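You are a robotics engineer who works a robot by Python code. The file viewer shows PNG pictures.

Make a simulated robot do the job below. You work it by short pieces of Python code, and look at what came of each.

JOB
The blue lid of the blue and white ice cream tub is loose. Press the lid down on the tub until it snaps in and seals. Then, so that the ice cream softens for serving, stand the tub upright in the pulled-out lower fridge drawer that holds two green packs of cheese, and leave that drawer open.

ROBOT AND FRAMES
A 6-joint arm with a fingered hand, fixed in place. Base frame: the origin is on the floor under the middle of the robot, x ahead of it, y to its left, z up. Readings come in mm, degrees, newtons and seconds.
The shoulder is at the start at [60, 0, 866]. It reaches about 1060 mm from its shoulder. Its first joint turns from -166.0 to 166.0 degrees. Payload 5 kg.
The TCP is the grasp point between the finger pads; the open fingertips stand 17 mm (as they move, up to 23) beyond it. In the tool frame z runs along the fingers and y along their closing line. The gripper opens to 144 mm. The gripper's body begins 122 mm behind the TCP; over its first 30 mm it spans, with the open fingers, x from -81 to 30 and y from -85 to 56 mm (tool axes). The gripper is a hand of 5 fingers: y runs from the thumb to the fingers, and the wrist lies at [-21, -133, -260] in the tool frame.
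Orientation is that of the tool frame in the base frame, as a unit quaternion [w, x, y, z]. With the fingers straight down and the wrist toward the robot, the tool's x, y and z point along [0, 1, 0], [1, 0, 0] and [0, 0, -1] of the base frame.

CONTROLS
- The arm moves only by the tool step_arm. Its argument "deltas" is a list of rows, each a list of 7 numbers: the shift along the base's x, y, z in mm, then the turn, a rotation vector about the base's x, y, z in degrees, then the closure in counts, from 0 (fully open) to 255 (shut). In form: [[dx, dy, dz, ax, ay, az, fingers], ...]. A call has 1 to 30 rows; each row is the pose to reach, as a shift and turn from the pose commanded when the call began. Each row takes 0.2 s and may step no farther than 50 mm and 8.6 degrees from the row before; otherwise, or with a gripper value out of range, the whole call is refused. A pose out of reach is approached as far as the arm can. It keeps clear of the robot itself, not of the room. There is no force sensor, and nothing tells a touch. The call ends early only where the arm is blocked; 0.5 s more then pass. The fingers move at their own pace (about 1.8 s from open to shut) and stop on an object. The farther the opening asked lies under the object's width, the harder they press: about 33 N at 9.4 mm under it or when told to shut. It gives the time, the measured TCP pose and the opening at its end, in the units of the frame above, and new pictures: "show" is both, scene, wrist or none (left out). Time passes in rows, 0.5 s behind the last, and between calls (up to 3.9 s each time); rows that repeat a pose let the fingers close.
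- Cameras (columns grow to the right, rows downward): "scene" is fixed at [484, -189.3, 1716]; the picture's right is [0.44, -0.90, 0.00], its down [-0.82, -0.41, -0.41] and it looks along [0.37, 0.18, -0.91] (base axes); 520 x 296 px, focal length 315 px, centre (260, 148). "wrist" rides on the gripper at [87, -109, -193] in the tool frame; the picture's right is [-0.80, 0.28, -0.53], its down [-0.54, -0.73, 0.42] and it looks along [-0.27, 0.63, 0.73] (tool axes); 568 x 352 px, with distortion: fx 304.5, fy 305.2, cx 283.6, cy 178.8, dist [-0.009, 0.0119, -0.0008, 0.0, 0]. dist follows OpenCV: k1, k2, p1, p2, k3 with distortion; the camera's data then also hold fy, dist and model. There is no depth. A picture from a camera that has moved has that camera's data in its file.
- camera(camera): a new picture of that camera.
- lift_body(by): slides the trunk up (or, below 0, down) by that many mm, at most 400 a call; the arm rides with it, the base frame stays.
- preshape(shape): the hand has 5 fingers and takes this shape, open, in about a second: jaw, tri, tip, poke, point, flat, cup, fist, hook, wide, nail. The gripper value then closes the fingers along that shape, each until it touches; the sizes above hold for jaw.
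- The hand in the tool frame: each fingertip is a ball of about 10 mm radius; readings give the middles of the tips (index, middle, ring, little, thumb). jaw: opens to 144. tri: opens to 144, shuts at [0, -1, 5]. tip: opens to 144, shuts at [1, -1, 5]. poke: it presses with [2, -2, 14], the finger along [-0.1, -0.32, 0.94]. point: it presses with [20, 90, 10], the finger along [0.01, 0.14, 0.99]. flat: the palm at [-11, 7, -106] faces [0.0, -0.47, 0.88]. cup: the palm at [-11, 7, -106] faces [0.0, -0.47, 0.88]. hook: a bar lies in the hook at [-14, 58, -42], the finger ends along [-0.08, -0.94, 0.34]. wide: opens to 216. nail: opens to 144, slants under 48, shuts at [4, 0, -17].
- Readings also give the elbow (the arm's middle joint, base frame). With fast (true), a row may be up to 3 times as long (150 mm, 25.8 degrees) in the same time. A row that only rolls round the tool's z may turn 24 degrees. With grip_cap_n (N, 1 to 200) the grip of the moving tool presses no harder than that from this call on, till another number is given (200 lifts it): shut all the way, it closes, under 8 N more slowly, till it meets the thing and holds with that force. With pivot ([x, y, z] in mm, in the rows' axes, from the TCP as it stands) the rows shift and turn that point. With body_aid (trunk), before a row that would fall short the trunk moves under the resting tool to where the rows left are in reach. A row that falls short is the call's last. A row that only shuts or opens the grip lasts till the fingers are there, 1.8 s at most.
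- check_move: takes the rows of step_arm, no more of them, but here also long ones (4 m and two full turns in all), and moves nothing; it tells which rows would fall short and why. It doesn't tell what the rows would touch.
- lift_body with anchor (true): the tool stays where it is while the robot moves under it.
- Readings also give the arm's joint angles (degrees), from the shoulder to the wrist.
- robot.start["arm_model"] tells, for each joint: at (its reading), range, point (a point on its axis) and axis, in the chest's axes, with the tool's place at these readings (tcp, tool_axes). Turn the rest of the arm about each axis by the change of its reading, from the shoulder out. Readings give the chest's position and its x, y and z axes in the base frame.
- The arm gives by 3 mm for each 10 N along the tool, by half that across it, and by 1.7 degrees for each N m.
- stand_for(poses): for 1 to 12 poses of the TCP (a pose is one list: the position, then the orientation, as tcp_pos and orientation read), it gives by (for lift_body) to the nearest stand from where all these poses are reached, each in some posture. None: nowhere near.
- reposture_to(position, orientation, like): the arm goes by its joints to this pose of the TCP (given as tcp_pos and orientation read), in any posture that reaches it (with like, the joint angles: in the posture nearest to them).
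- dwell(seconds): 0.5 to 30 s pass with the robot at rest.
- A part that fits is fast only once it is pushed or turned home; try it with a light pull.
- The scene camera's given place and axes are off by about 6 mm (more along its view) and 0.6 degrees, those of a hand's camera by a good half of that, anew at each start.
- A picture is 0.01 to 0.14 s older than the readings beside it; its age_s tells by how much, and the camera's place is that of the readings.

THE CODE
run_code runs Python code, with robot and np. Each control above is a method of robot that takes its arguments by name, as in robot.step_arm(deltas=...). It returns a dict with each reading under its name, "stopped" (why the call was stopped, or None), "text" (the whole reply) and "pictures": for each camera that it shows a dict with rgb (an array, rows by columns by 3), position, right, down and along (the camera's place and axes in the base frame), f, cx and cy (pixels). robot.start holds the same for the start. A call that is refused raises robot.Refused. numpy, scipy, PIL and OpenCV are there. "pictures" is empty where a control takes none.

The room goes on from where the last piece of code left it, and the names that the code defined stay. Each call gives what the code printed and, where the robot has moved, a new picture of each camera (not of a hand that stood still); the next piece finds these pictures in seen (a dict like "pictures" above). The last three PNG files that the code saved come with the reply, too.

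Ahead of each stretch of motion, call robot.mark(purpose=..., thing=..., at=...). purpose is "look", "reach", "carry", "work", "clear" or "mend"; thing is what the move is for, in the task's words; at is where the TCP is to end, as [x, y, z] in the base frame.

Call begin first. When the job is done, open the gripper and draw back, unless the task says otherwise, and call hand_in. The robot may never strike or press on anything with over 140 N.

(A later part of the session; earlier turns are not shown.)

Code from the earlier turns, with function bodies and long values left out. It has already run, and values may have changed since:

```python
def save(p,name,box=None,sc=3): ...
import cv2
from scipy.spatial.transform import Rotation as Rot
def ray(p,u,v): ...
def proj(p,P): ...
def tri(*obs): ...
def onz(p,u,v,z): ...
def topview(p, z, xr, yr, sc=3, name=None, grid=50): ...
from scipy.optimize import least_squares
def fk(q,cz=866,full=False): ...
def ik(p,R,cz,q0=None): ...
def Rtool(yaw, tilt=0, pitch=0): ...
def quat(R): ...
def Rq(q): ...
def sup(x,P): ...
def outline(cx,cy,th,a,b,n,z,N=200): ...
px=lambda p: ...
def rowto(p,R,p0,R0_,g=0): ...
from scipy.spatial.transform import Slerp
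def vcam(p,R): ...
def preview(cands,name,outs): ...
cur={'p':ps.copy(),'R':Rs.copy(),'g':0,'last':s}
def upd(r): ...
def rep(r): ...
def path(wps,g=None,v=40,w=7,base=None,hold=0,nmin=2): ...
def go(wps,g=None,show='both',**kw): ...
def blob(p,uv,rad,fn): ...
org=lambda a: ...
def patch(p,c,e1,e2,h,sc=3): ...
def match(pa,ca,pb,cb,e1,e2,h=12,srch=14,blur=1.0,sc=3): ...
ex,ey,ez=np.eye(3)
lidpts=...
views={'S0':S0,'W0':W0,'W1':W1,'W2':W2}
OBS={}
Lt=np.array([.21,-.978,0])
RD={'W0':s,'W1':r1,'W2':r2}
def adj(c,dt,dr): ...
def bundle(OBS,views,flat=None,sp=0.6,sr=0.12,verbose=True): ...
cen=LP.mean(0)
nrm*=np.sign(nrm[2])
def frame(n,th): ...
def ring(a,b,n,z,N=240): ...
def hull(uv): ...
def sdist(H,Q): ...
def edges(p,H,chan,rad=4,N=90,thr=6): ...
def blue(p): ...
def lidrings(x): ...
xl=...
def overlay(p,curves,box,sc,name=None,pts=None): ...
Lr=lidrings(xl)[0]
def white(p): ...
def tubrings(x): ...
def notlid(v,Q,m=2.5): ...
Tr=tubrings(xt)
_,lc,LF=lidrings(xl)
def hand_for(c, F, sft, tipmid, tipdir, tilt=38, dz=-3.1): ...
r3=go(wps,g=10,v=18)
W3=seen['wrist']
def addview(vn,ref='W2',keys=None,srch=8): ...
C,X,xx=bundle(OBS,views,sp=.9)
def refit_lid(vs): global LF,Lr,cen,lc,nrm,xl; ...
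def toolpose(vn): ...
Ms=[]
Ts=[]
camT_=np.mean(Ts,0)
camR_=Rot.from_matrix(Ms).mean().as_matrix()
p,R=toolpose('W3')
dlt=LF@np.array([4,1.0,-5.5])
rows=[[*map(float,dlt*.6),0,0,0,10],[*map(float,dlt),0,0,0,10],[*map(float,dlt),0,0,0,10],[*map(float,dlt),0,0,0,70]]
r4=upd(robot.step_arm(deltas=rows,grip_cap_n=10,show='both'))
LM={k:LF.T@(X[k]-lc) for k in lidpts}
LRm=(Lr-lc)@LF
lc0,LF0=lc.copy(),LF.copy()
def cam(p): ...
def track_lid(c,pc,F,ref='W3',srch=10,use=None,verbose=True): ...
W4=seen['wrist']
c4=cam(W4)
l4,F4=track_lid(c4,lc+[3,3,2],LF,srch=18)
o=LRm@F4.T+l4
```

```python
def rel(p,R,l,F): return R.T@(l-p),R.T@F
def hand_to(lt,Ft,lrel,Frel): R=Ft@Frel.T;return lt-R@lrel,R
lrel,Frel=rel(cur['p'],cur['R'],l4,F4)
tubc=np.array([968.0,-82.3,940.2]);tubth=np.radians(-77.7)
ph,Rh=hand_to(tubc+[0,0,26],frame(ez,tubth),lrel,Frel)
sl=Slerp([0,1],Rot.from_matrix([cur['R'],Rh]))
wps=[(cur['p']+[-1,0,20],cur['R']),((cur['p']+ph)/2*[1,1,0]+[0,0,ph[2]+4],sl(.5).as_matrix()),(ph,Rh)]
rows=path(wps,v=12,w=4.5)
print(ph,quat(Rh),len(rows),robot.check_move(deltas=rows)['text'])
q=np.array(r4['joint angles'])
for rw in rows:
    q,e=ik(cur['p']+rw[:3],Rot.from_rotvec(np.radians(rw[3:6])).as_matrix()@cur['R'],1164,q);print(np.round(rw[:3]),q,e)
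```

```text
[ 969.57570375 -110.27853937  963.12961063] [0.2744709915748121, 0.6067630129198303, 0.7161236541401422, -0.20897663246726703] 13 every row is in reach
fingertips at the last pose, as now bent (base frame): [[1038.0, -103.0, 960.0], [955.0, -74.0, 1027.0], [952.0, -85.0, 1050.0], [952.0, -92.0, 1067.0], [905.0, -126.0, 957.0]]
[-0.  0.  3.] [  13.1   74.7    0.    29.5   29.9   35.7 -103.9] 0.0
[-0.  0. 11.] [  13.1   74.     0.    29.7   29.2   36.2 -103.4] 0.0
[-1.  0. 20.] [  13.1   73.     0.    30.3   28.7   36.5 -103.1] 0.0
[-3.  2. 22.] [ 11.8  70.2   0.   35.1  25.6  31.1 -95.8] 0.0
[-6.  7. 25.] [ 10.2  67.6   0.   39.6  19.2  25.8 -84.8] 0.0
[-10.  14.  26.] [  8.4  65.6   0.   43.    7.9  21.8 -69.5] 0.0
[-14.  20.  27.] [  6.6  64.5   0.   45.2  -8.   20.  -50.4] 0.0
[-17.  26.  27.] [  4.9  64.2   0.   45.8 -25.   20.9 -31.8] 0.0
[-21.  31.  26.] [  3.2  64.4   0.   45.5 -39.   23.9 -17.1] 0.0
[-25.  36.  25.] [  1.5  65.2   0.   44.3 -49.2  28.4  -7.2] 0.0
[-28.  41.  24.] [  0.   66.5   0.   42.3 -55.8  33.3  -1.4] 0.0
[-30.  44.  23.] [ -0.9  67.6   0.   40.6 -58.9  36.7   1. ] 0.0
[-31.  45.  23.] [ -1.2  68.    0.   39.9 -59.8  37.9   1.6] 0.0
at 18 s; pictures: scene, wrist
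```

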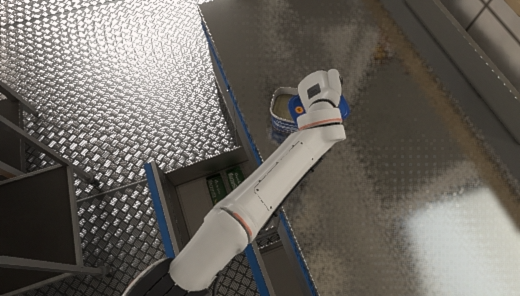

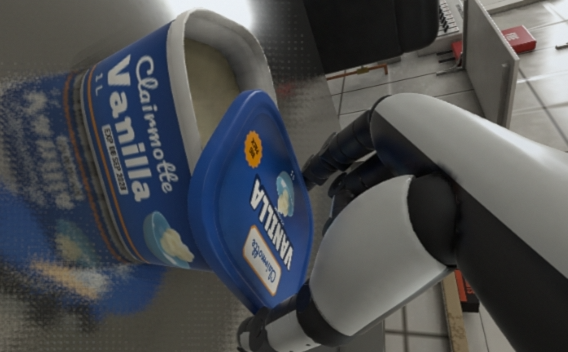

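```python
robot.mark(purpose='carry',thing='blue lid',at=[970,-110,940])
r5=go(wps,v=10,w=3.4)
W5=r5['pictures']['wrist'];save(W5,'w.png',box=(80,0,400,352),sc=4);save(r5['pictures']['scene'],'s.png',box=(220,40,420,200),sc=6)
```

```text
17 rows
  stopped None
  clock 21.6
  tcp_pos [971.1, -111.4, 961.4]
  orientation [0.274, 0.607, 0.716, -0.208]
  gripper_width 122.2
  fingertips [[0.0, 68.5, 6.9], [-11.3, -2.9, -83.3], [-34.5, -6.7, -92.9], [-52.7, -7.7, -99.4], [-1.3, -67.4, 5.2]]
  joint angles [-1.0, 67.4, 0.0, 41.2, -60.4, 37.1, 2.8]
  chest position [2.6, -0.3, 1163.6]
at 22 s; pictures: scene, wrist, w.png, s.png
```

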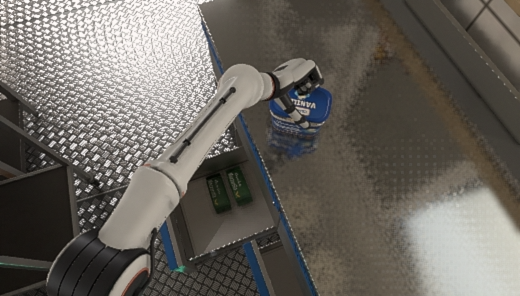

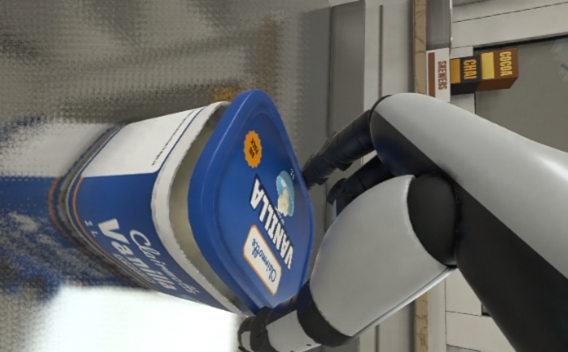

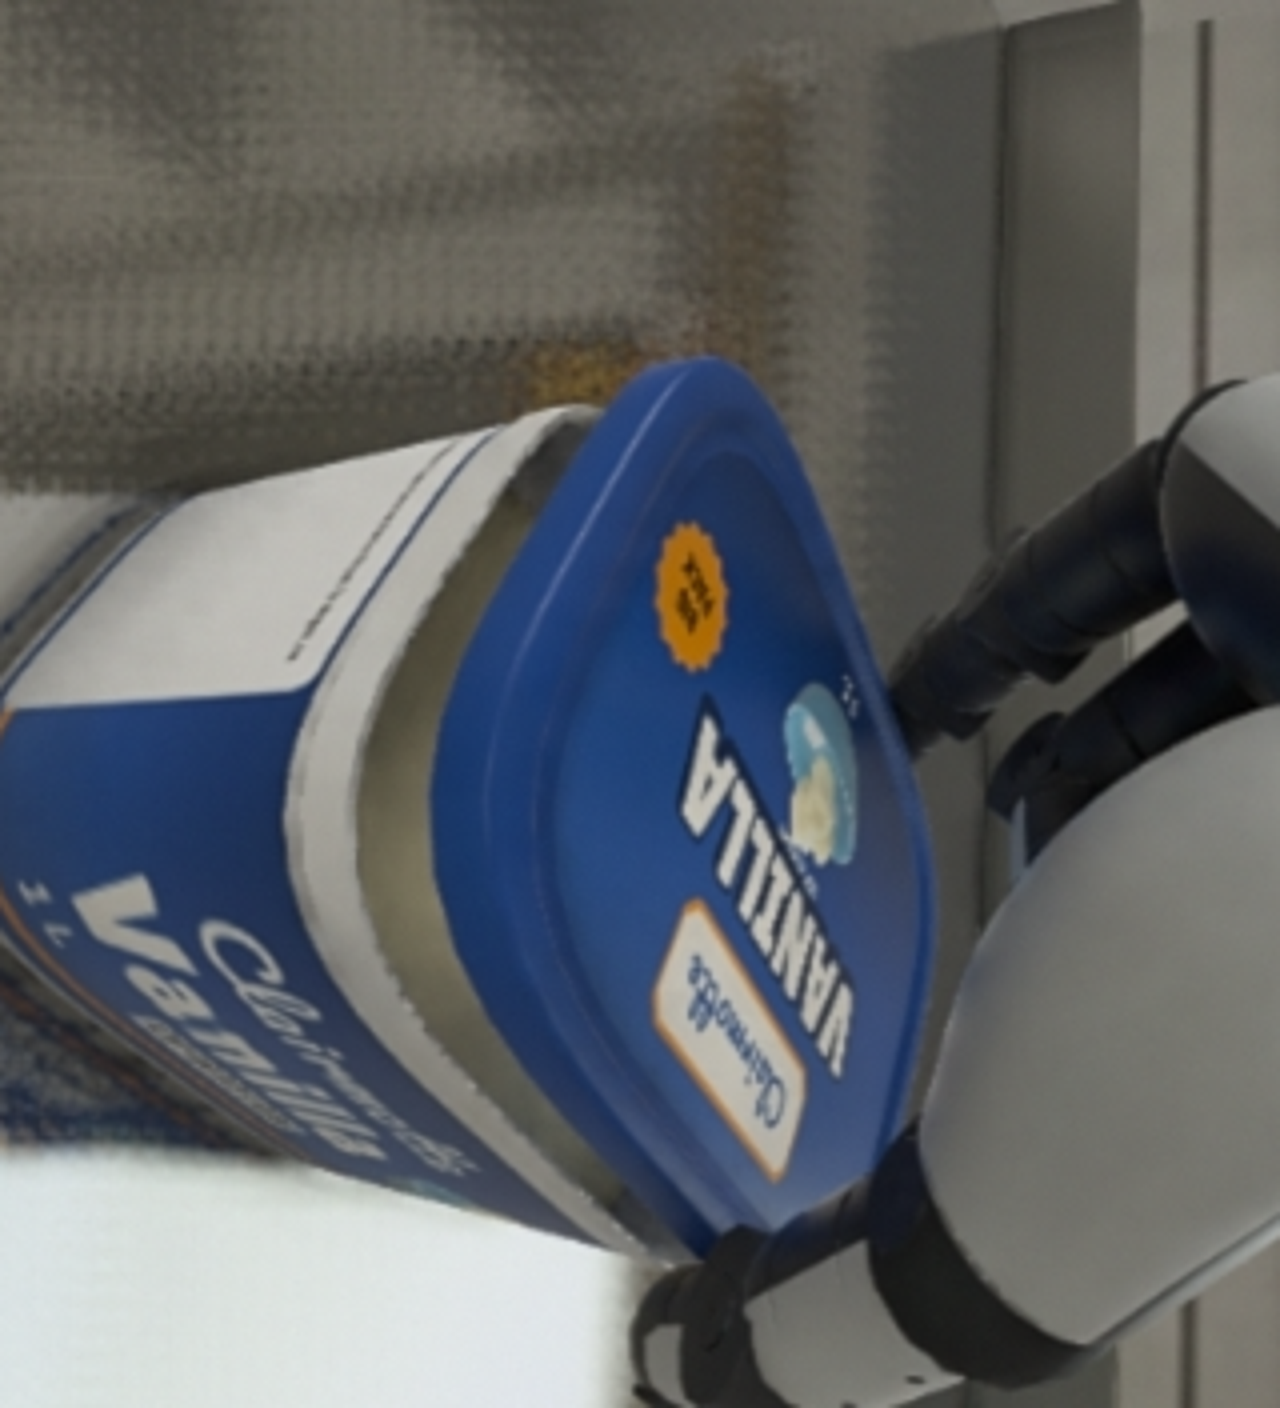

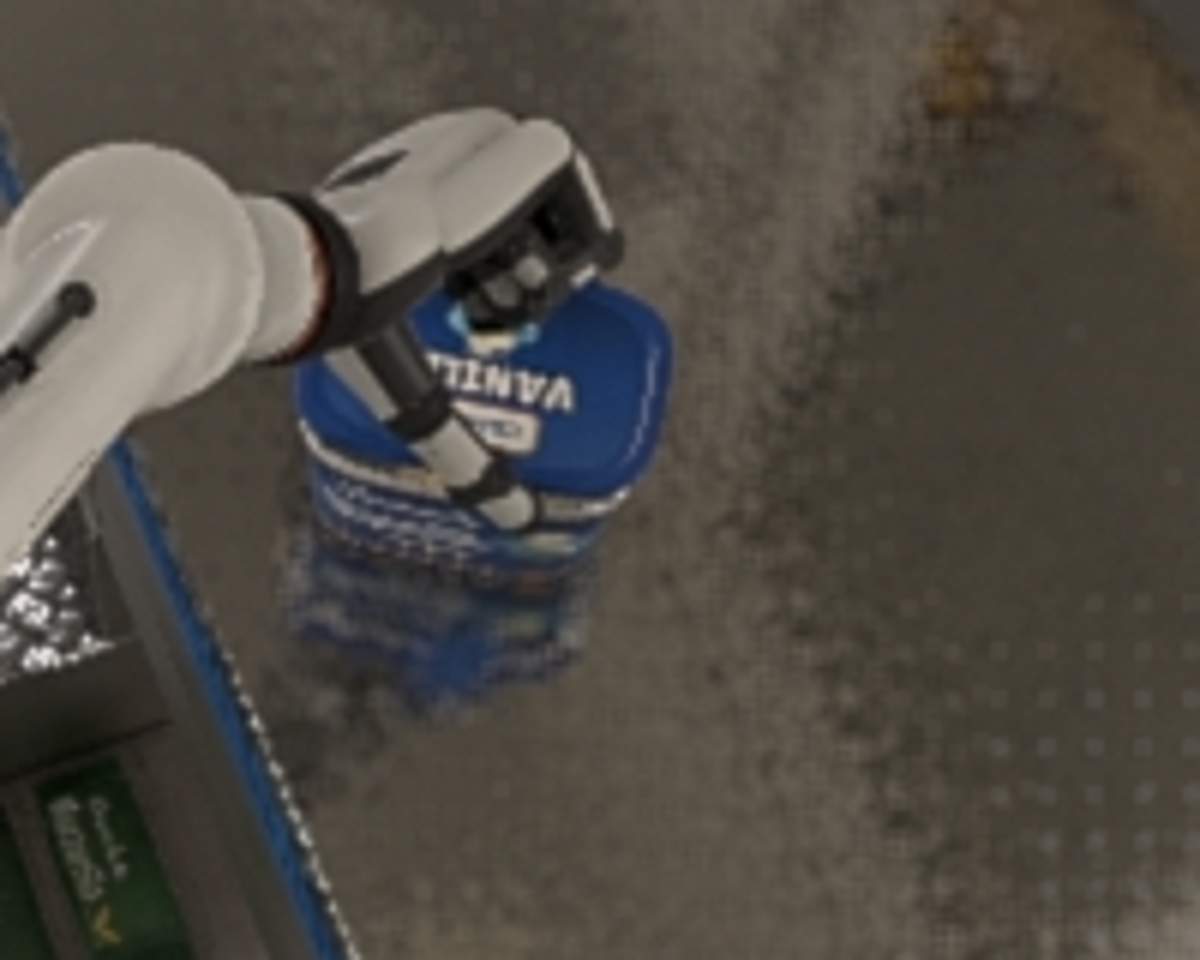

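```python
W5=seen['wrist'];S5=seen['scene']
views['W4']=W4;views['W5']=W5;RD['W4']=r4;RD['W5']=r5
tk=['tV','tn','ta','tC']
addview('W4',ref='W3',keys=tk);addview('W5',ref='W3',keys=tk)
C,X,xx=bundle(OBS,views,sp=.9)
refit_lid(('S0','W1','W2','W3'))
LM={k:LF.T@(X[k]-lc) for k in lidpts}; LRm=(Lr-lc)@LF; lc0,LF0=lc.copy(),LF.copy()
p,R=cur['p'],cur['R']
l5,F5=track_lid(C['W5'],p+R@lrel,R@Frel)
xt0=np.array([968.0,-82.3,tubth,82.9,55.8,940.2,10.7]);Tr=tubrings(xt0)
o=LRm@F5.T+l5
overlay(C['W5'],[Tr[:240],Tr[240:],o[480:]],(130,70,330,340),5,'p.png');
overlay(C['W3'],[Tr[:240],Tr[240:]],(130,0,330,270),5,'p2.png');
overlay(C['S0'].__class__(C['S0'],rgb=S5['rgb']),[Tr[:240],Tr[240:],o[:240]],(260,75,345,150),14,'p3.png');
```

```text
tV [ 0.9 -0.2] 1.0; tn [ 0.9 -0.2] 1.0; ta [ 0.9 -0.1] 1.0; tC [ 0.9 -0.3] 1.0; 
tV [-3.1 -1.7] 0.59; tn [-0.2 -0.4] 0.88; ta [0.3 0.3] 0.85; tC [-2.7 -3.9] 0.66; 
cost 4.4 he [-2.68 -0.19 -0.56  0.35 -0.23 -0.11] scene [ 0.63 -0.04 -0.53 -0.    0.14  0.14]
[[ 0.03 -0.31 -0.07  0.07  0.01 -0.01]
 [-0.54 -0.28 -0.14  0.04 -0.06 -0.01]
 [ 0.08  0.45 -0.12 -0.04 -0.   -0.01]
 [ 0.33  0.02  0.1   0.01  0.03 -0.01]
 [-0.33  0.03  0.07 -0.   -0.02  0.  ]
 [ 0.02  0.06  0.07 -0.01 -0.    0.01]]
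   sticker [942.7 -91.7 948.5] [1.7 1.6 2.5]
   bowl [ 994.2 -123.7  946.4] [1.9 1.6 2.5]
   A [ 949.8 -119.   946.2] [1.8 1.6 2.5]
   V [ 997.4 -169.6  942.3] [2.  1.7 2.6]
   lab1 [ 939.9 -149.3  943.5] [1.8 1.6 2.6]
   lab2 [ 968.8 -177.3  941.1] [1.9 1.7 2.6]
   IL [ 972.9 -143.6  944.3] [1.9 1.6 2.5]
   tV [907.3 -35.9 892.7] [1.7 1.7 2.6]
   tn [911.6 -68.5 888.9] [1.5 1.6 2.5]
   ta [ 918.7 -102.6  886.2] [1.6 1.6 2.5]
   tC [906.7 -43.2 912.7] [1.6 1.7 2.5]
lid [ 9.7817e+02 -1.4020e+02 -7.8000e-01  8.5530e+01  5.8580e+01  3.9400e+00
  1.5500e+00  7.7800e+00] -44.6 [ 978.2 -140.2  944.7] [-0.012 -0.089  0.996] 0.11511609615476459
lid [968.4 -80.8 963.4] heading -77.88 slope e1,e2 [ 0.34 -0.02] 7 103 0.09
at 22 s; pictures: p.png, p2.png, p3.png
```

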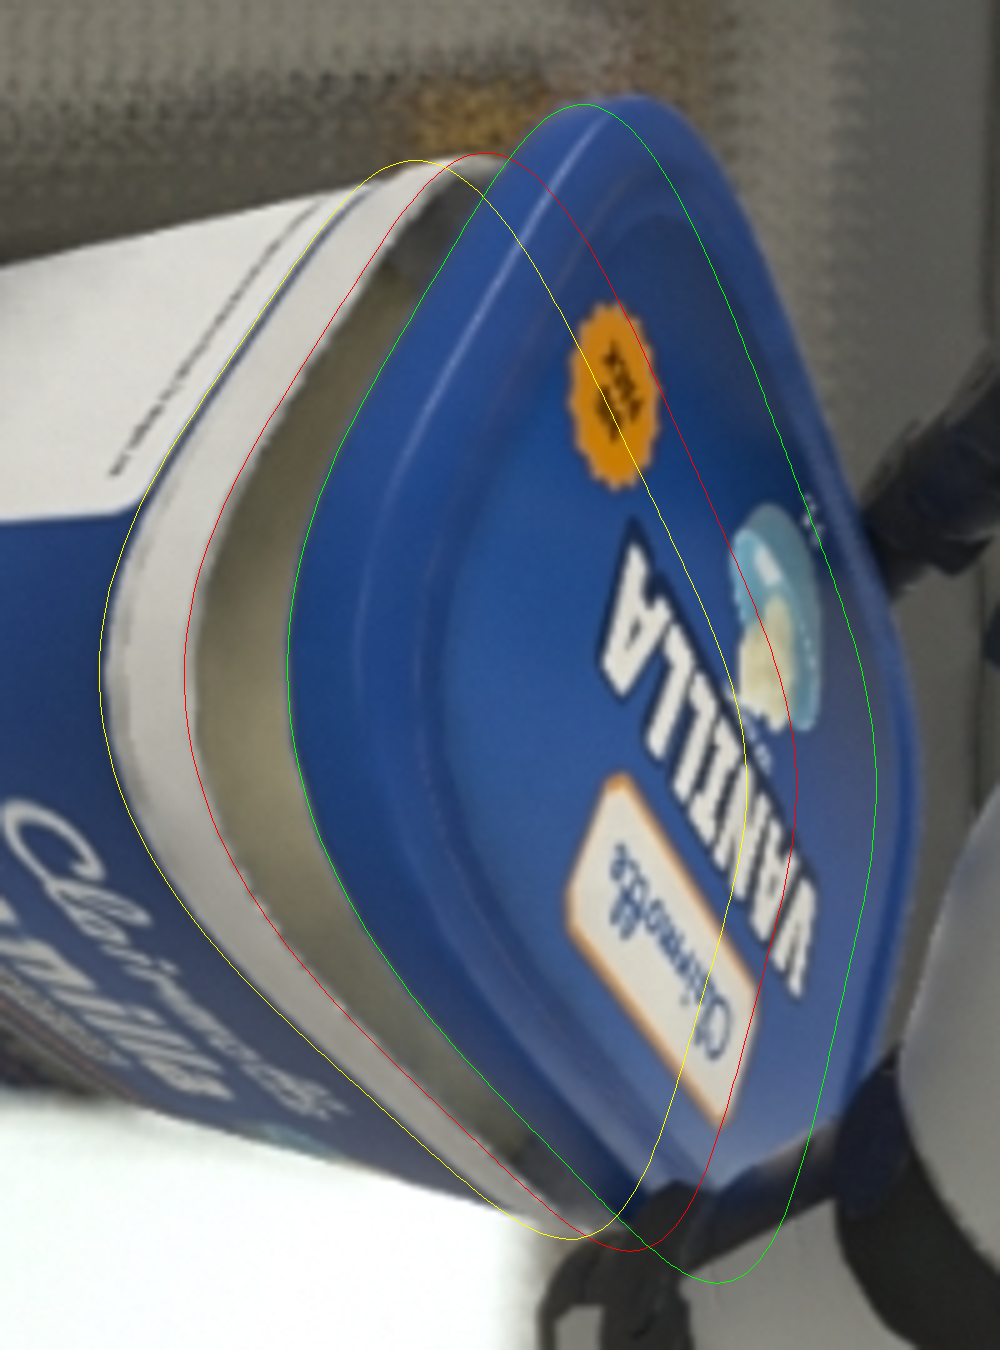

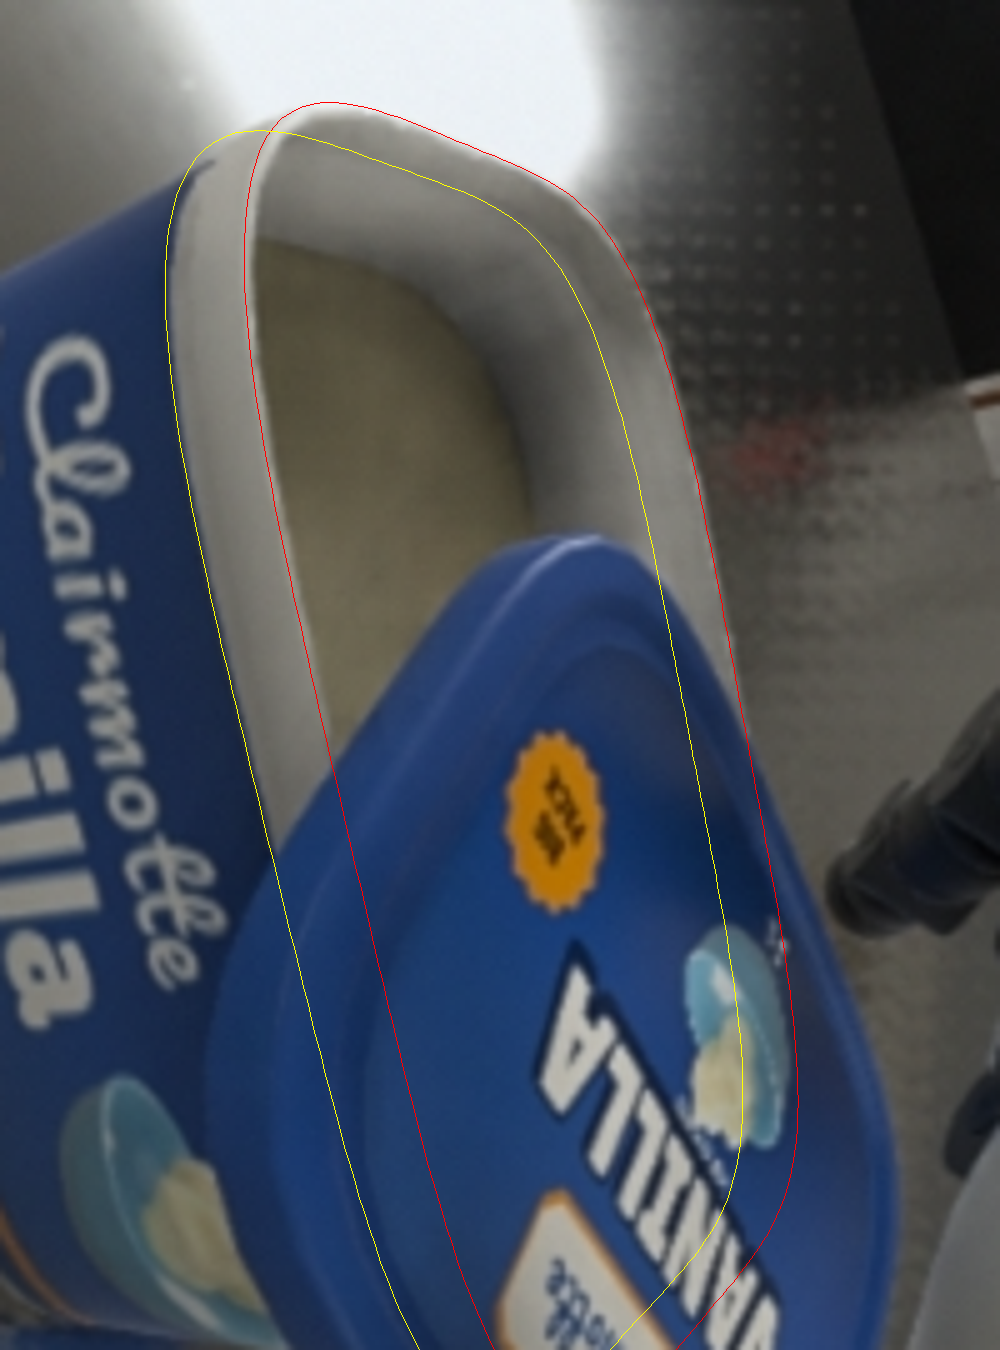

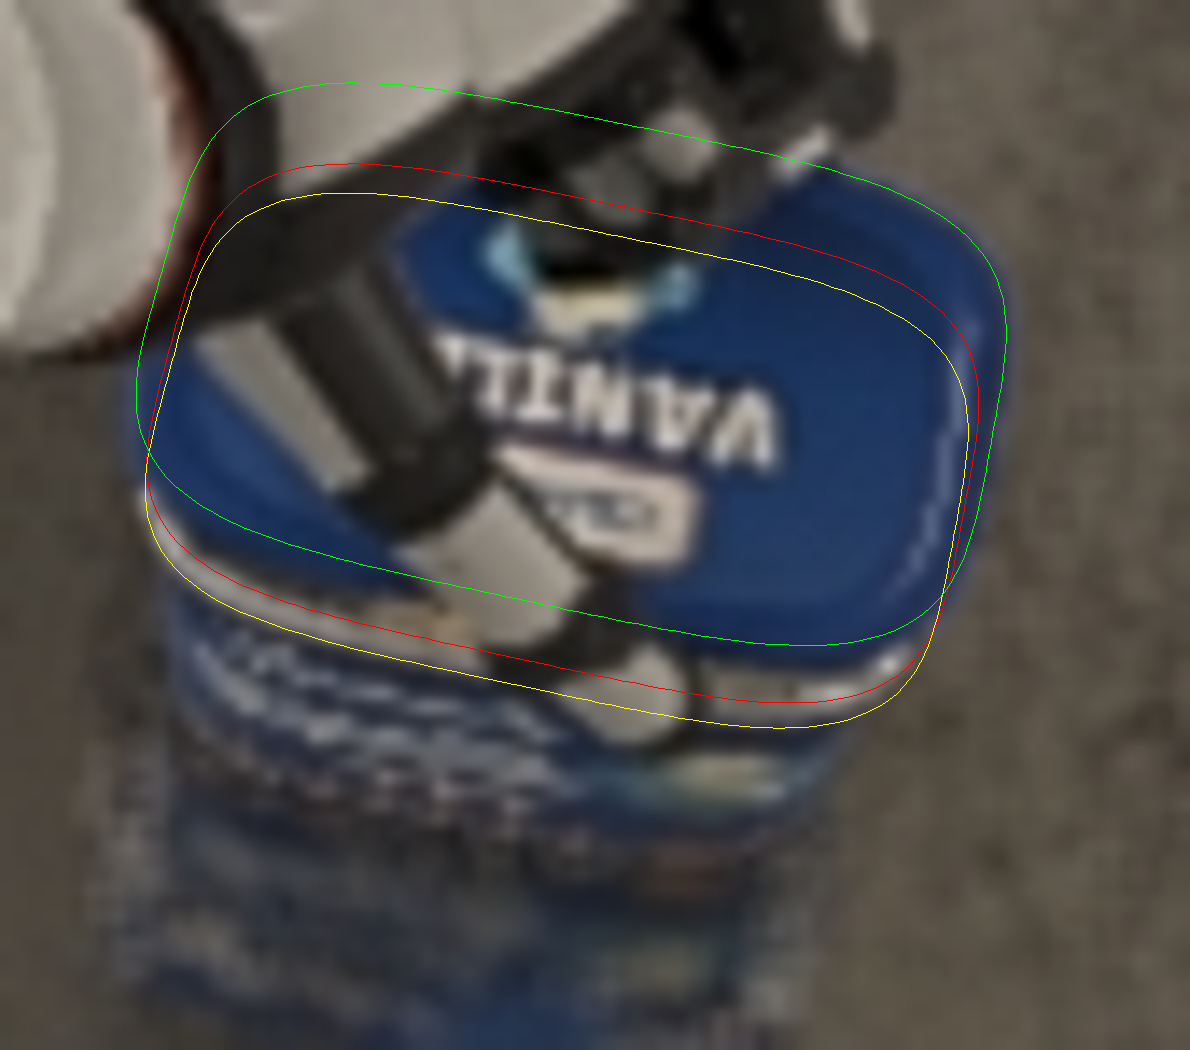

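```python
C['S5']=dict(C['S0'],rgb=S5['rgb'])
def tubrings2(x):
    cx,cy,th,a,b,zt,h,ins=x;F=frame(ez,th)
    return np.vstack([ring(a,b,4,0),ring(a,b,4,-5),ring(a-ins,b-ins,4,-h)])@F.T+[cx,cy,zt]
lids={v:Lr for v in('S0','W1','W2','W3')};lids['W5']=lids['S5']=o
xt=np.r_[xt0,1.0]
for rad in(3,2.5):
    ET={}
    for v in lids:
        Q=edges(C[v],hull(proj(C[v],tubrings2(xt))),white(C[v]),rad=rad*(.6 if v[0]=='S' else 1),thr=12,N=160)
        ET[v]=Q[sdist(hull(proj(C[v],lids[v])),Q)>(1 if v[0]=='S' else 2.5)]
    rr=least_squares(lambda x:np.r_[np.concatenate([sdist(hull(proj(C[v],tubrings2(x))),ET[v]) for v in ET]),(x[3]-x[4]-27)*.5],xt,loss='cauchy',f_scale=.3);xt=rr.x
    print(xt.round(2),np.degrees(xt[2]),{v:(len(e),np.median(sdist(hull(proj(C[v],tubrings2(xt))),e)).round(2)) for v,e in ET.items()})
T2=tubrings2(xt)
overlay(C['W5'],[T2[:240],T2[480:]],(130,70,330,340),5,'p.png',ET['W5']);
```

```text
[967.27 -81.35  -1.36  81.84  56.06 940.74  11.35   1.37] -77.66562237932494 {'S0': (85, np.float64(0.15)), 'W1': (86, np.float64(0.0)), 'W2': (87, np.float64(-0.06)), 'W3': (61, np.float64(-0.01)), 'W5': (80, np.float64(0.01)), 'S5': (51, np.float64(0.24))}
[967.25 -81.4   -1.36  81.88  56.03 940.77  11.41   1.39] -77.65730916585895 {'S0': (86, np.float64(0.2)), 'W1': (87, np.float64(0.0)), 'W2': (87, np.float64(-0.01)), 'W3': (61, np.float64(-0.01)), 'W5': (81, np.float64(0.02)), 'S5': (49, np.float64(0.2))}
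at 22 s; pictures: p.png
```

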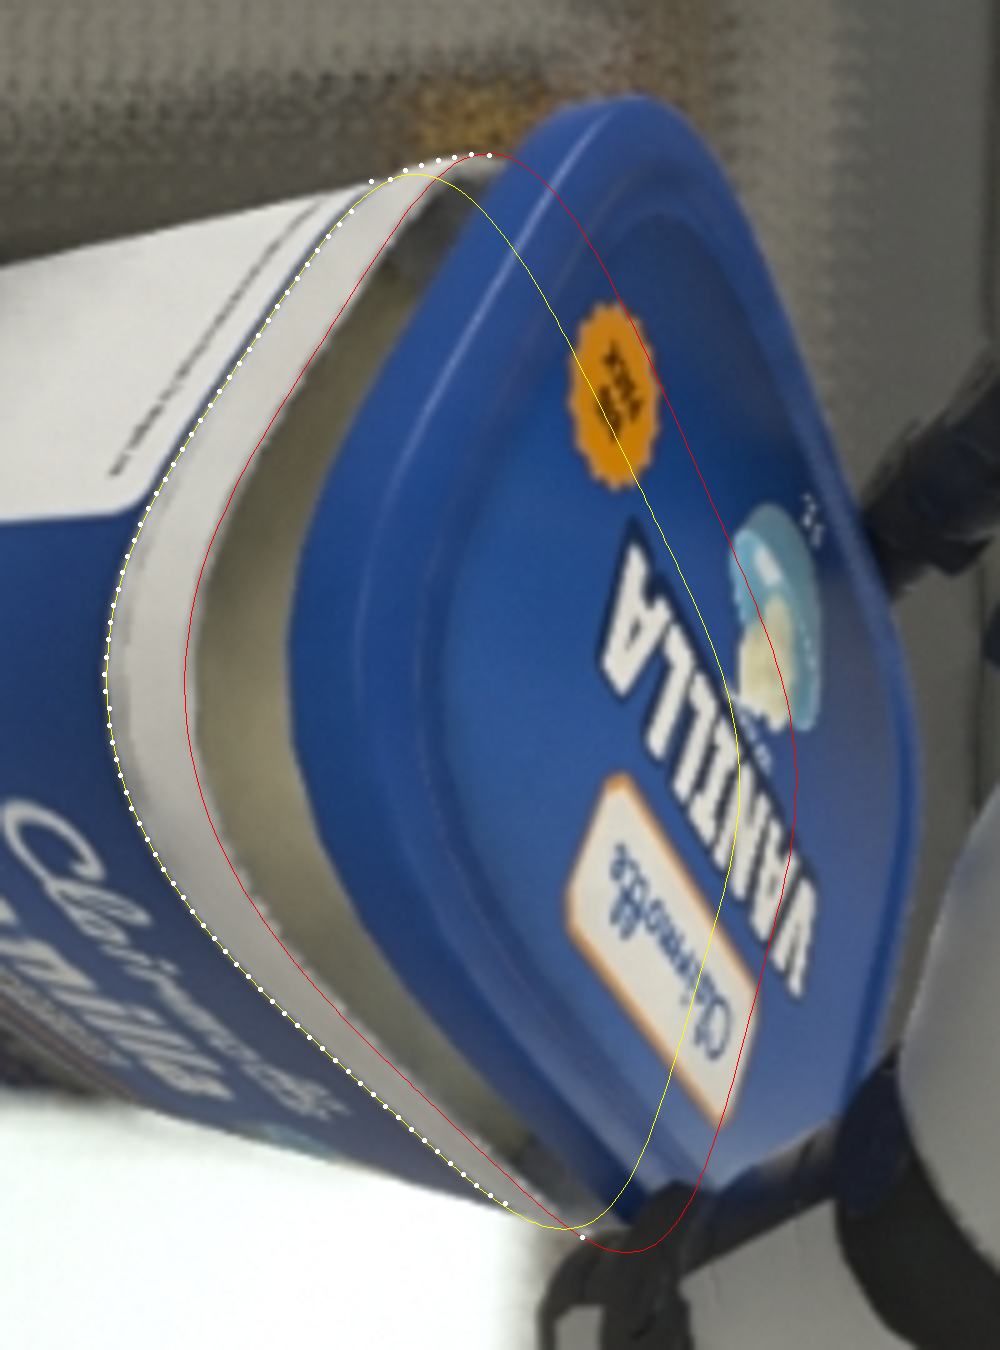

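```python
tubc=np.array([967.3,-81.5,940.8]);tubth=xt[2];FT=frame(ez,tubth)
lrel,Frel=rel(cur['p'],cur['R'],l5,F5)
pp,Rp=hand_to(tubc+[0,0,4.0],FT,lrel,Frel)
print(pp-cur['p'])
r6=go([(pp+[0,0,9],Rp),(pp,Rp)],v=4.5)
W6=r6['pictures']['wrist'];c6=cam(W6)
l6,F6=track_lid(c6,cur['p']+cur['R']@lrel,cur['R']@Frel)
o=LRm@F6.T+l6
overlay(c6,[T2[:240],T2[480:],o[480:]],(130,70,330,340),5,'p.png');
```

```text
[ -0.95853286  -0.7031971  -18.81445573]
6 rows
  stopped None
  clock 23.2
  tcp_pos [968.9, -111.2, 946.7]
  orientation [0.275, 0.607, 0.716, -0.208]
  gripper_width 122.2
  fingertips [[0.0, 68.5, 6.9], [-11.3, -2.9, -83.3], [-34.5, -6.7, -92.9], [-52.7, -7.7, -99.4], [0.0, -66.7, 5.5]]
  joint angles [-1.0, 68.3, 0.0, 41.7, -62.0, 36.0, 5.3]
  chest position [2.6, -0.3, 1163.6]
lid [967.9 -81.1 948.6] heading -77.74 slope e1,e2 [0.16 0.01] 7 102 0.1
at 23 s; pictures: scene, wrist, p.png
```

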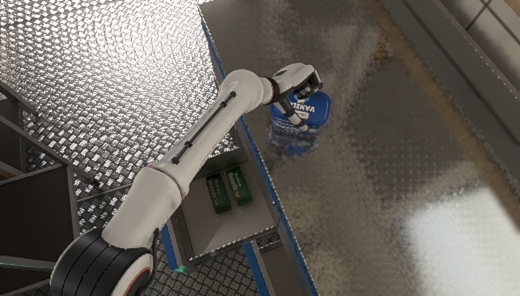

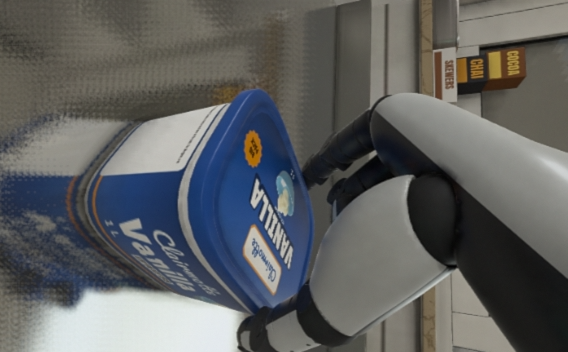

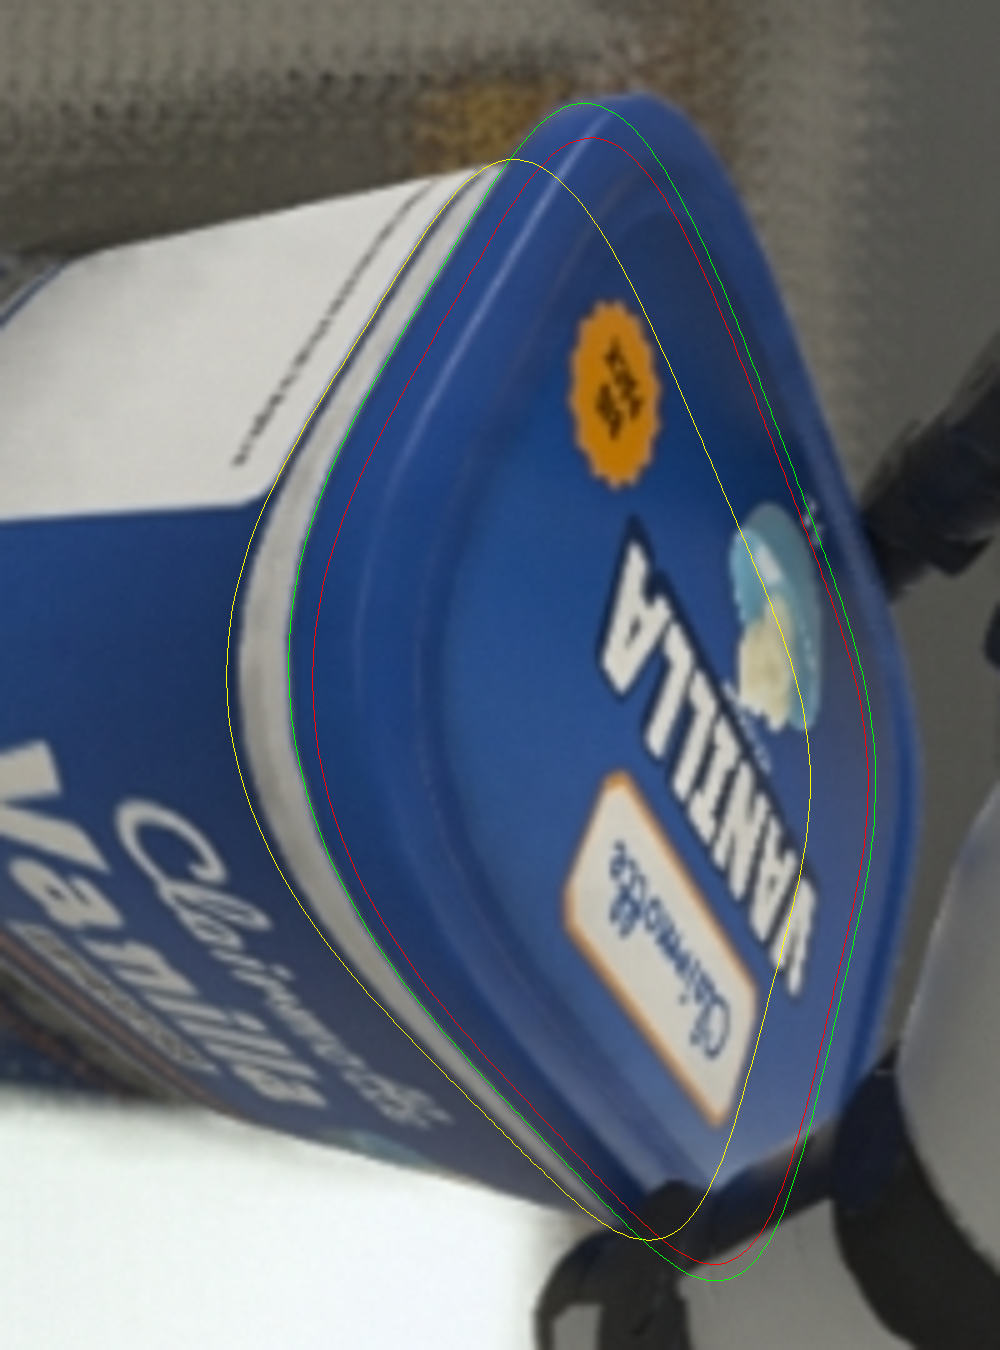

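```python
# tub wall features (end face + front) for tracking, anchored in W5/W3
TM={k:(FT.T@(X[k]-tubc)) for k in tk}
def track_tub(c,t0,lidpts3,th=None,verbose=True,free_th=True):
    t=np.array(t0,float);th=tubth if th is None else th
    lowring=ring(xt[3]-xt[7],xt[4]-xt[7],4,-xt[6]);feat=[]
    for it in range(3):
        F=frame(ez,th);ob=[]
        for ref,P3,e1,e2 in TF:
            m=FT.T@(P3-tubc);a1,a2=FT.T@e1,FT.T@e2
            A=cv2.GaussianBlur(patch(C[ref],P3,e1,e2,9),(0,0),1.5);cb=t+F@m;sr=8 if it==0 else 4
            B=cv2.GaussianBlur(patch(c,cb,F@a1,F@a2,9+sr),(0,0),1.5)
            mm=cv2.matchTemplate(B,A,cv2.TM_CCOEFF_NORMED);_,mx,_,(i,j)=cv2.minMaxLoc(mm)
            if mx>.85: ob.append((m,proj(c,cb+(i/3-sr)*F@a1+(j/3-sr)*F@a2)[0]))
        def res(x):
            F2=frame(ez,th+np.radians(x[3]));return np.concatenate([proj(c,t+x[:3]+F2@m)[0]-u for m,u in ob]+[x*[.1,.1,.1,.5]])
        rr=least_squares(res,np.zeros(4),loss='cauchy',f_scale=.7);t=t+rr.x[:3];th=th+np.radians(rr.x[3])
    if verbose: print('tub',t.round(1),np.degrees(th).round(2),len(ob),np.median(abs(rr.fun)).round(2))
    return t,th
def onwall(c,uv):
    o_,d_=ray(c,*uv);ts=np.arange(60,500,.1);Pq=(o_+ts[:,None]*d_-tubc)@FT
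    ins=1.4+np.clip(-Pq[:,2]-11.4,0,None)*taper
    f=(abs(Pq[:,0])/(xt[3]-ins))**4+(abs(Pq[:,1])/(xt[4]-ins))**4;i=np.argmax(f<1);m=Pq[i]
    g=np.array([m[0]**3/(xt[3]-ins[i])**4,m[1]**3/(xt[4]-ins[i])**4,0]);g/=np.linalg.norm(g);nn=FT@g
    e1=np.cross(ez,nn);e2=ez+nn*taper;return tubc+FT@m,e1,e2/np.linalg.norm(e2)
print({k:v.round(1) for k,v in TM.items()})
taper=0.105
TF=[('W5',*onwall(C['W5'],(80+u/4,v/4))) for u,v in((300,680),(110,900),(45,910),(230,945),(190,1020),(310,1110),(380,1110),(345,580))]
print([(FT.T@(f[1]-tubc)).round(0) for f in TF])
W6=seen['wrist'];c6=cam(W6)
_=track_tub(C['W5'],tubc,None)
t6,th6=track_tub(c6,tubc,None);l6,F6=track_lid(c6,l6,F6);print('lid rel tub',(FT.T@(l6-t6)).round(1))
```

```text
{'tV': array([-57.3, -48.9, -48.1]), 'tn': array([-24.6, -51.6, -51.9]), 'ta': array([ 10.2, -52. , -54.6]), 'tC': array([-50.4, -51. , -28.1])}
[array([-79., -23., -16.]), array([-57., -46., -53.]), array([-52., -45., -73.]), array([-54., -49., -30.]), array([-27., -49., -61.]), array([  4., -50., -58.]), array([ -9., -52., -32.]), array([-80.,  -4., -20.])]
tub [967.3 -81.5 940.8] -77.66 8 0.0
tub [967.6 -81.3 942.4] -77.34 8 0.08
lid [967.9 -81.1 948.6] heading -77.72 slope e1,e2 [0.15 0.01] 7 102 0.1
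lid rel tub [-0.2  0.3  6.3]
at 23 s; pictures: none, as the robot has not moved
```

```python
robot.mark(purpose='clear',thing='blue lid',at=[962,-86,1005])
Rpr=Rtool(12.3,0,16)
ppre=np.array([967.3,-81.5,1000])-Rpr@[2,-2,14]*[1,1,0]
sl=Slerp([0,1],Rot.from_matrix([cur['R'],Rpr]))
cur['g']=0
rows=[[0,0,-1,0,0,0,70],[0,0,-1,0,0,0,0]]+path([(cur['p']+[0,0,28],cur['R']),((cur['p']+ppre)/2*[1,1,0]+[0,0,996],sl(.45).as_matrix()),(ppre,Rpr)],v=16,w=5)
print(len(rows),robot.check_move(deltas=rows)['text'])
q=np.array(r6['joint angles'])
for rw in rows:
    q,e=ik(cur['p']+rw[:3],Rot.from_rotvec(np.radians(rw[3:6])).as_matrix()@cur['R'],1164,q);print(np.round(rw[:3]),q,e)
```

```text
16 every row is in reach
fingertips at the last pose, as now bent (base frame): [[1033.0, -69.0, 1010.0], [943.0, -102.0, 1076.0], [943.0, -126.0, 1085.0], [943.0, -144.0, 1091.0], [904.0, -98.0, 974.0]]
[ 0  0 -1] [ -1.1  69.    0.   40.6 -61.5  36.4   4.5] 0.0
[ 0  0 -1] [ -1.1  69.    0.   40.6 -61.5  36.4   4.5] 0.0
[0. 0. 3.] [ -1.1  68.6   0.   40.6 -61.2  36.7   3.9] 0.0
[ 0.  0. 13.] [ -1.1  67.9   0.   40.6 -60.4  37.2   2.7] 0.0
[ 0.  0. 25.] [ -1.1  67.    0.   40.5 -59.4  37.9   1.1] 0.0
[-0.  1. 33.] [ -0.1  65.1   0.   42.1 -53.7  35.8  -1.4] 0.0
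[-0.  4. 40.] [  1.2  63.1   0.   43.9 -45.1  32.8  -5.4] 0.0
[-1.  8. 45.] [  2.4  61.5   0.   45.4 -35.6  30.4 -10.6] 0.0
[-1. 12. 48.] [  3.7  60.4   0.   46.6 -25.1  28.5 -17.1] 0.0
[-2. 15. 50.] [  5.1  59.7   0.   47.4 -13.6  27.2 -25. ] 0.0
[-2. 18. 51.] [  6.5  59.3   0.   47.9  -1.6  26.9 -33.8] 0.0
[-2. 21. 52.] [  8.   59.3   0.   48.1  10.   27.5 -42.9] 0.0
[-3. 23. 53.] [  9.4  59.6   0.   47.9  20.5  29.  -51.3] 0.0
[-3. 26. 53.] [ 10.6  60.2   0.   47.5  28.6  31.  -57.9] 0.0
[-3. 27. 53.] [ 11.4  60.6   0.   47.2  33.   32.5 -61.4] 0.0
[-3. 27. 53.] [ 11.6  60.8   0.   47.   34.3  33.  -62.5] 0.0
at 23 s; pictures: scene, wrist
```

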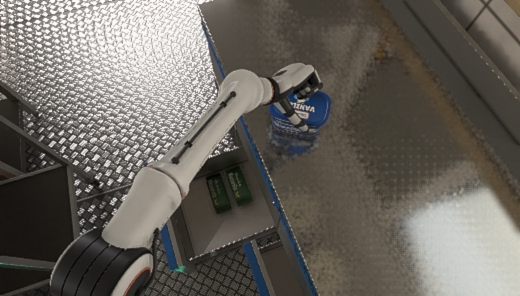

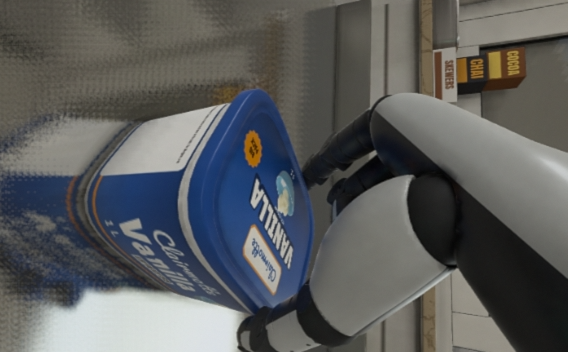

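```python
ppre[2]=1005
rows=[[0,0,-1,0,0,0,70],[0,0,-1,0,0,0,0]]+path([(cur['p']+[0,0,28],cur['R']),((cur['p']+ppre)/2*[1,1,0]+[0,0,998],sl(.45).as_matrix()),(ppre,Rpr)],v=16,w=5)
r=upd(robot.step_arm(deltas=rows));rep(r)
robot.mark(purpose='reach',thing='blue lid',at=[964,-82,962])
r7=upd(robot.preshape(shape='poke'));rep(r7)
```

```text
stopped None
  clock 31.7
  tcp_pos [967.8, -83.3, 1003.8]
  orientation [0.087, 0.619, 0.773, 0.11]
  gripper_width 139.2
  fingertips [[-0.1, 80.0, 3.6], [-11.8, -4.9, -67.3], [-34.2, -9.5, -79.2], [-51.7, -12.2, -88.0], [0.4, -82.7, 2.4]]
  joint angles [11.8, 60.1, 0.0, 47.8, 35.2, 33.1, -63.5]
  chest position [2.5, -0.8, 1163.6]
  stopped None
  clock 33.3
  tcp_pos [966.4, -84.3, 1003.8]
  orientation [0.088, 0.619, 0.773, 0.11]
  gripper_width 0.0
  fingertips [[1.7, 9.5, 6.9], [-13.5, -5.8, -59.8], [-35.5, -10.0, -74.2], [-54.9, -13.0, -80.2], [15.3, -0.4, -55.1]]
  joint angles [11.8, 59.8, 0.0, 48.3, 35.4, 32.8, -63.7]
  chest position [2.0, -0.6, 1164.2]
at 33 s; pictures: scene, wrist
```

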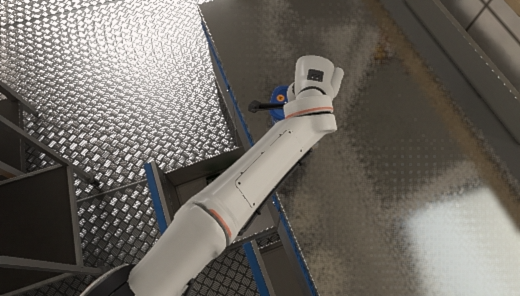

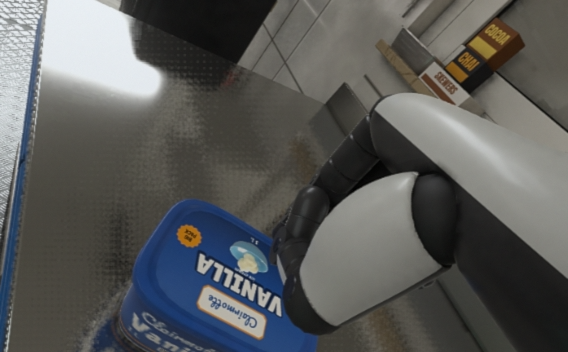

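```python
W7=seen['wrist'];c7=cam(W7)
l7,F7=track_lid(c7,[967.5,-81.5,946],FT,ref='W1')
o=LRm@F7.T+l7
overlay(c7,[T2[:240],T2[480:],o[480:]],(90,170,360,352),5,'p.png');save(W7,'w.png',box=(90,170,360,352),sc=5)
r=robot.dwell.__doc__ if hasattr(robot.dwell,'__doc__') else None
```

```text
lid [967.  -81.2 942.8] heading -77.92 slope e1,e2 [-0.17 -0.12] 7 50 0.09
at 33 s; pictures: p.png, w.png
```

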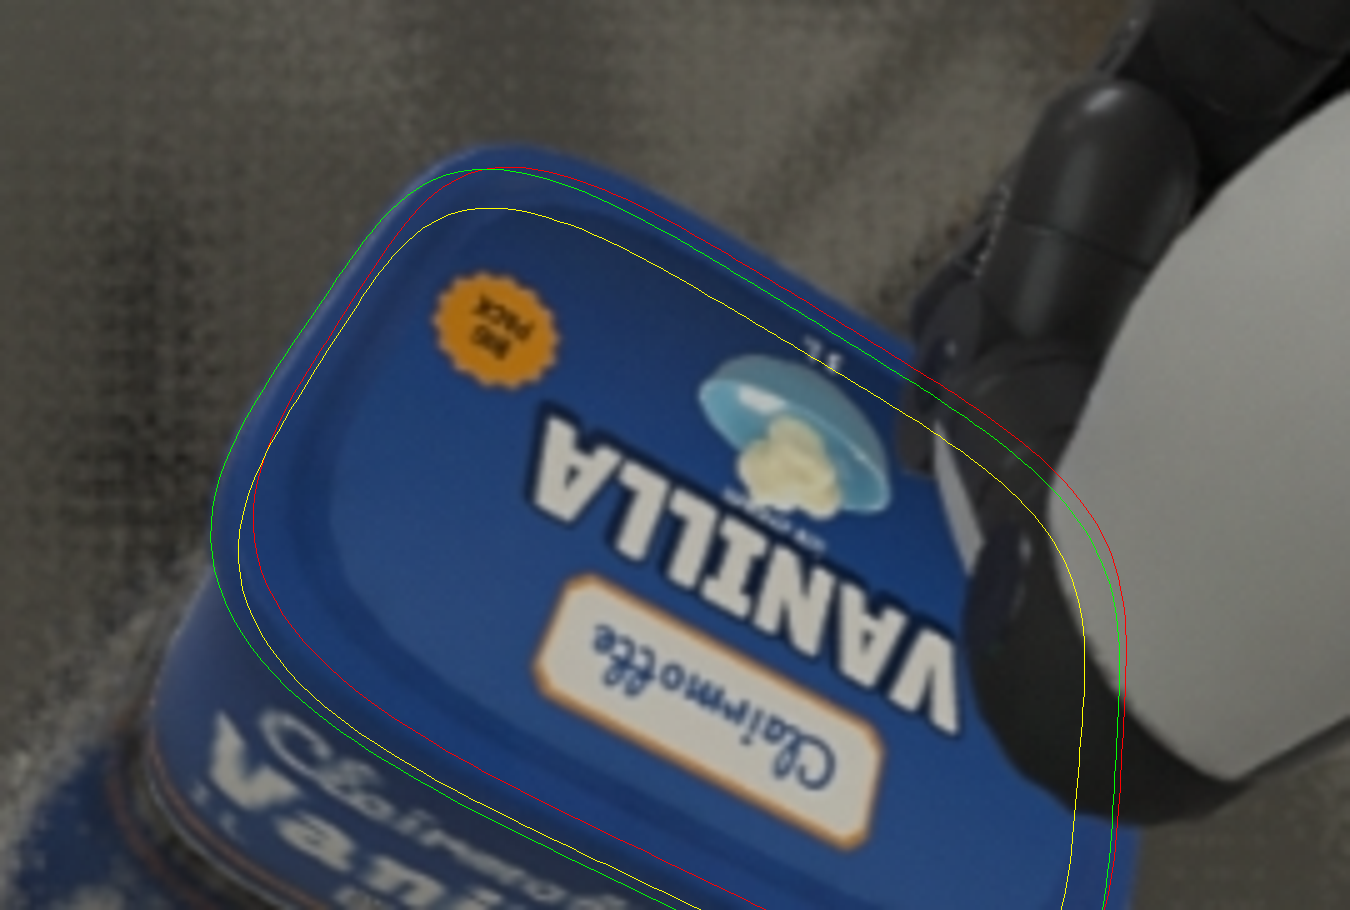

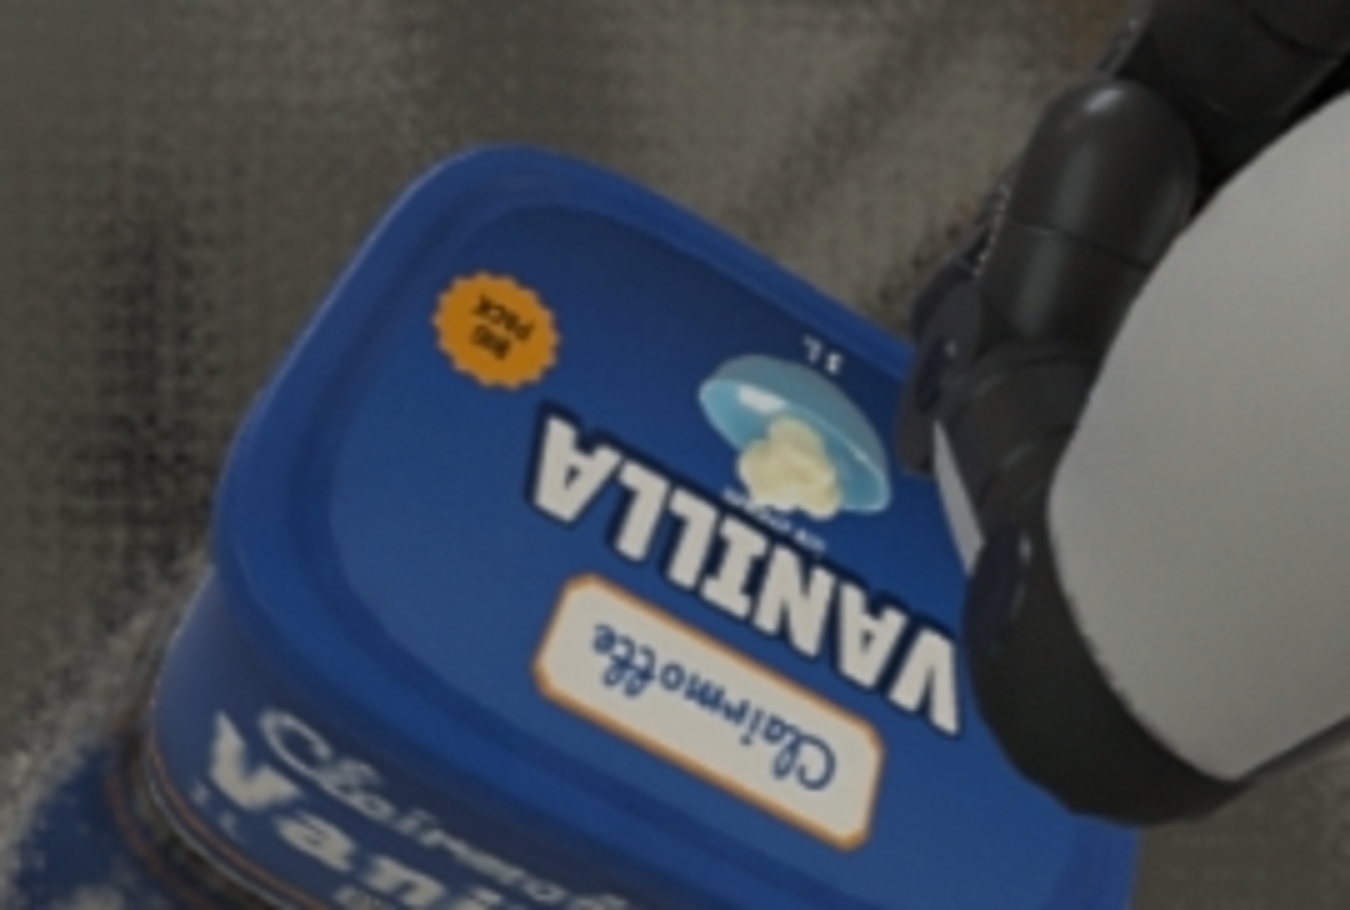

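```python
tipoff=Rpr@np.array([2,3,5.])
pt=np.array([967.2,-81.4,943+10])-tipoff   # TCP at first touch
robot.mark(purpose='work',thing='blue lid',at=[float(v) for v in pt.round()])
base_p,base_R=cur['p'].copy(),cur['R'].copy()
zs=[36,18,7,2,-2,-6,-10,-13,-16,-16]
rows=[rowto(pt+[0,0,z],Rpr,base_p,base_R,0) for z in zs]
r8=upd(robot.step_arm(deltas=rows,show='both'));rep(r8);print('touch',pt,'aim',pt+[0,0,-16])
W8=r8['pictures']['wrist'];c8=cam(W8)
l8,F8=track_lid(c8,l7,F7,ref='W1',use=['sticker','A','lab1','bowl','lab2'])
print('tip',cur['p']+cur['R']@np.array(r8['fingertips'][0]))
save(W8,'w.png',box=(90,110,360,352),sc=5)
```

```text
stopped None
  clock 35.8
  tcp_pos [963.4, -84.2, 956.5]
  orientation [0.091, 0.619, 0.772, 0.116]
  gripper_width 0.0
  fingertips [[4.7, -2.1, 3.0], [-13.0, -5.0, -67.3], [-35.0, -10.4, -77.7], [-53.0, -12.5, -88.8], [9.5, -5.4, -57.3]]
  joint angles [12.0, 62.9, 0.0, 50.2, 45.9, 28.8, -72.7]
  chest position [-0.3, -0.2, 1164.5]
touch [963.46192002 -84.26202066 956.97939641] aim [963.46192002 -84.26202066 940.97939641]
lid [967.5 -83.2 942.1] heading -77.89 slope e1,e2 [ 0.1  -0.33] 4 42 0.11
tip [961.26691638 -79.84937445 953.03272274]
at 36 s; pictures: scene, wrist, w.png
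```

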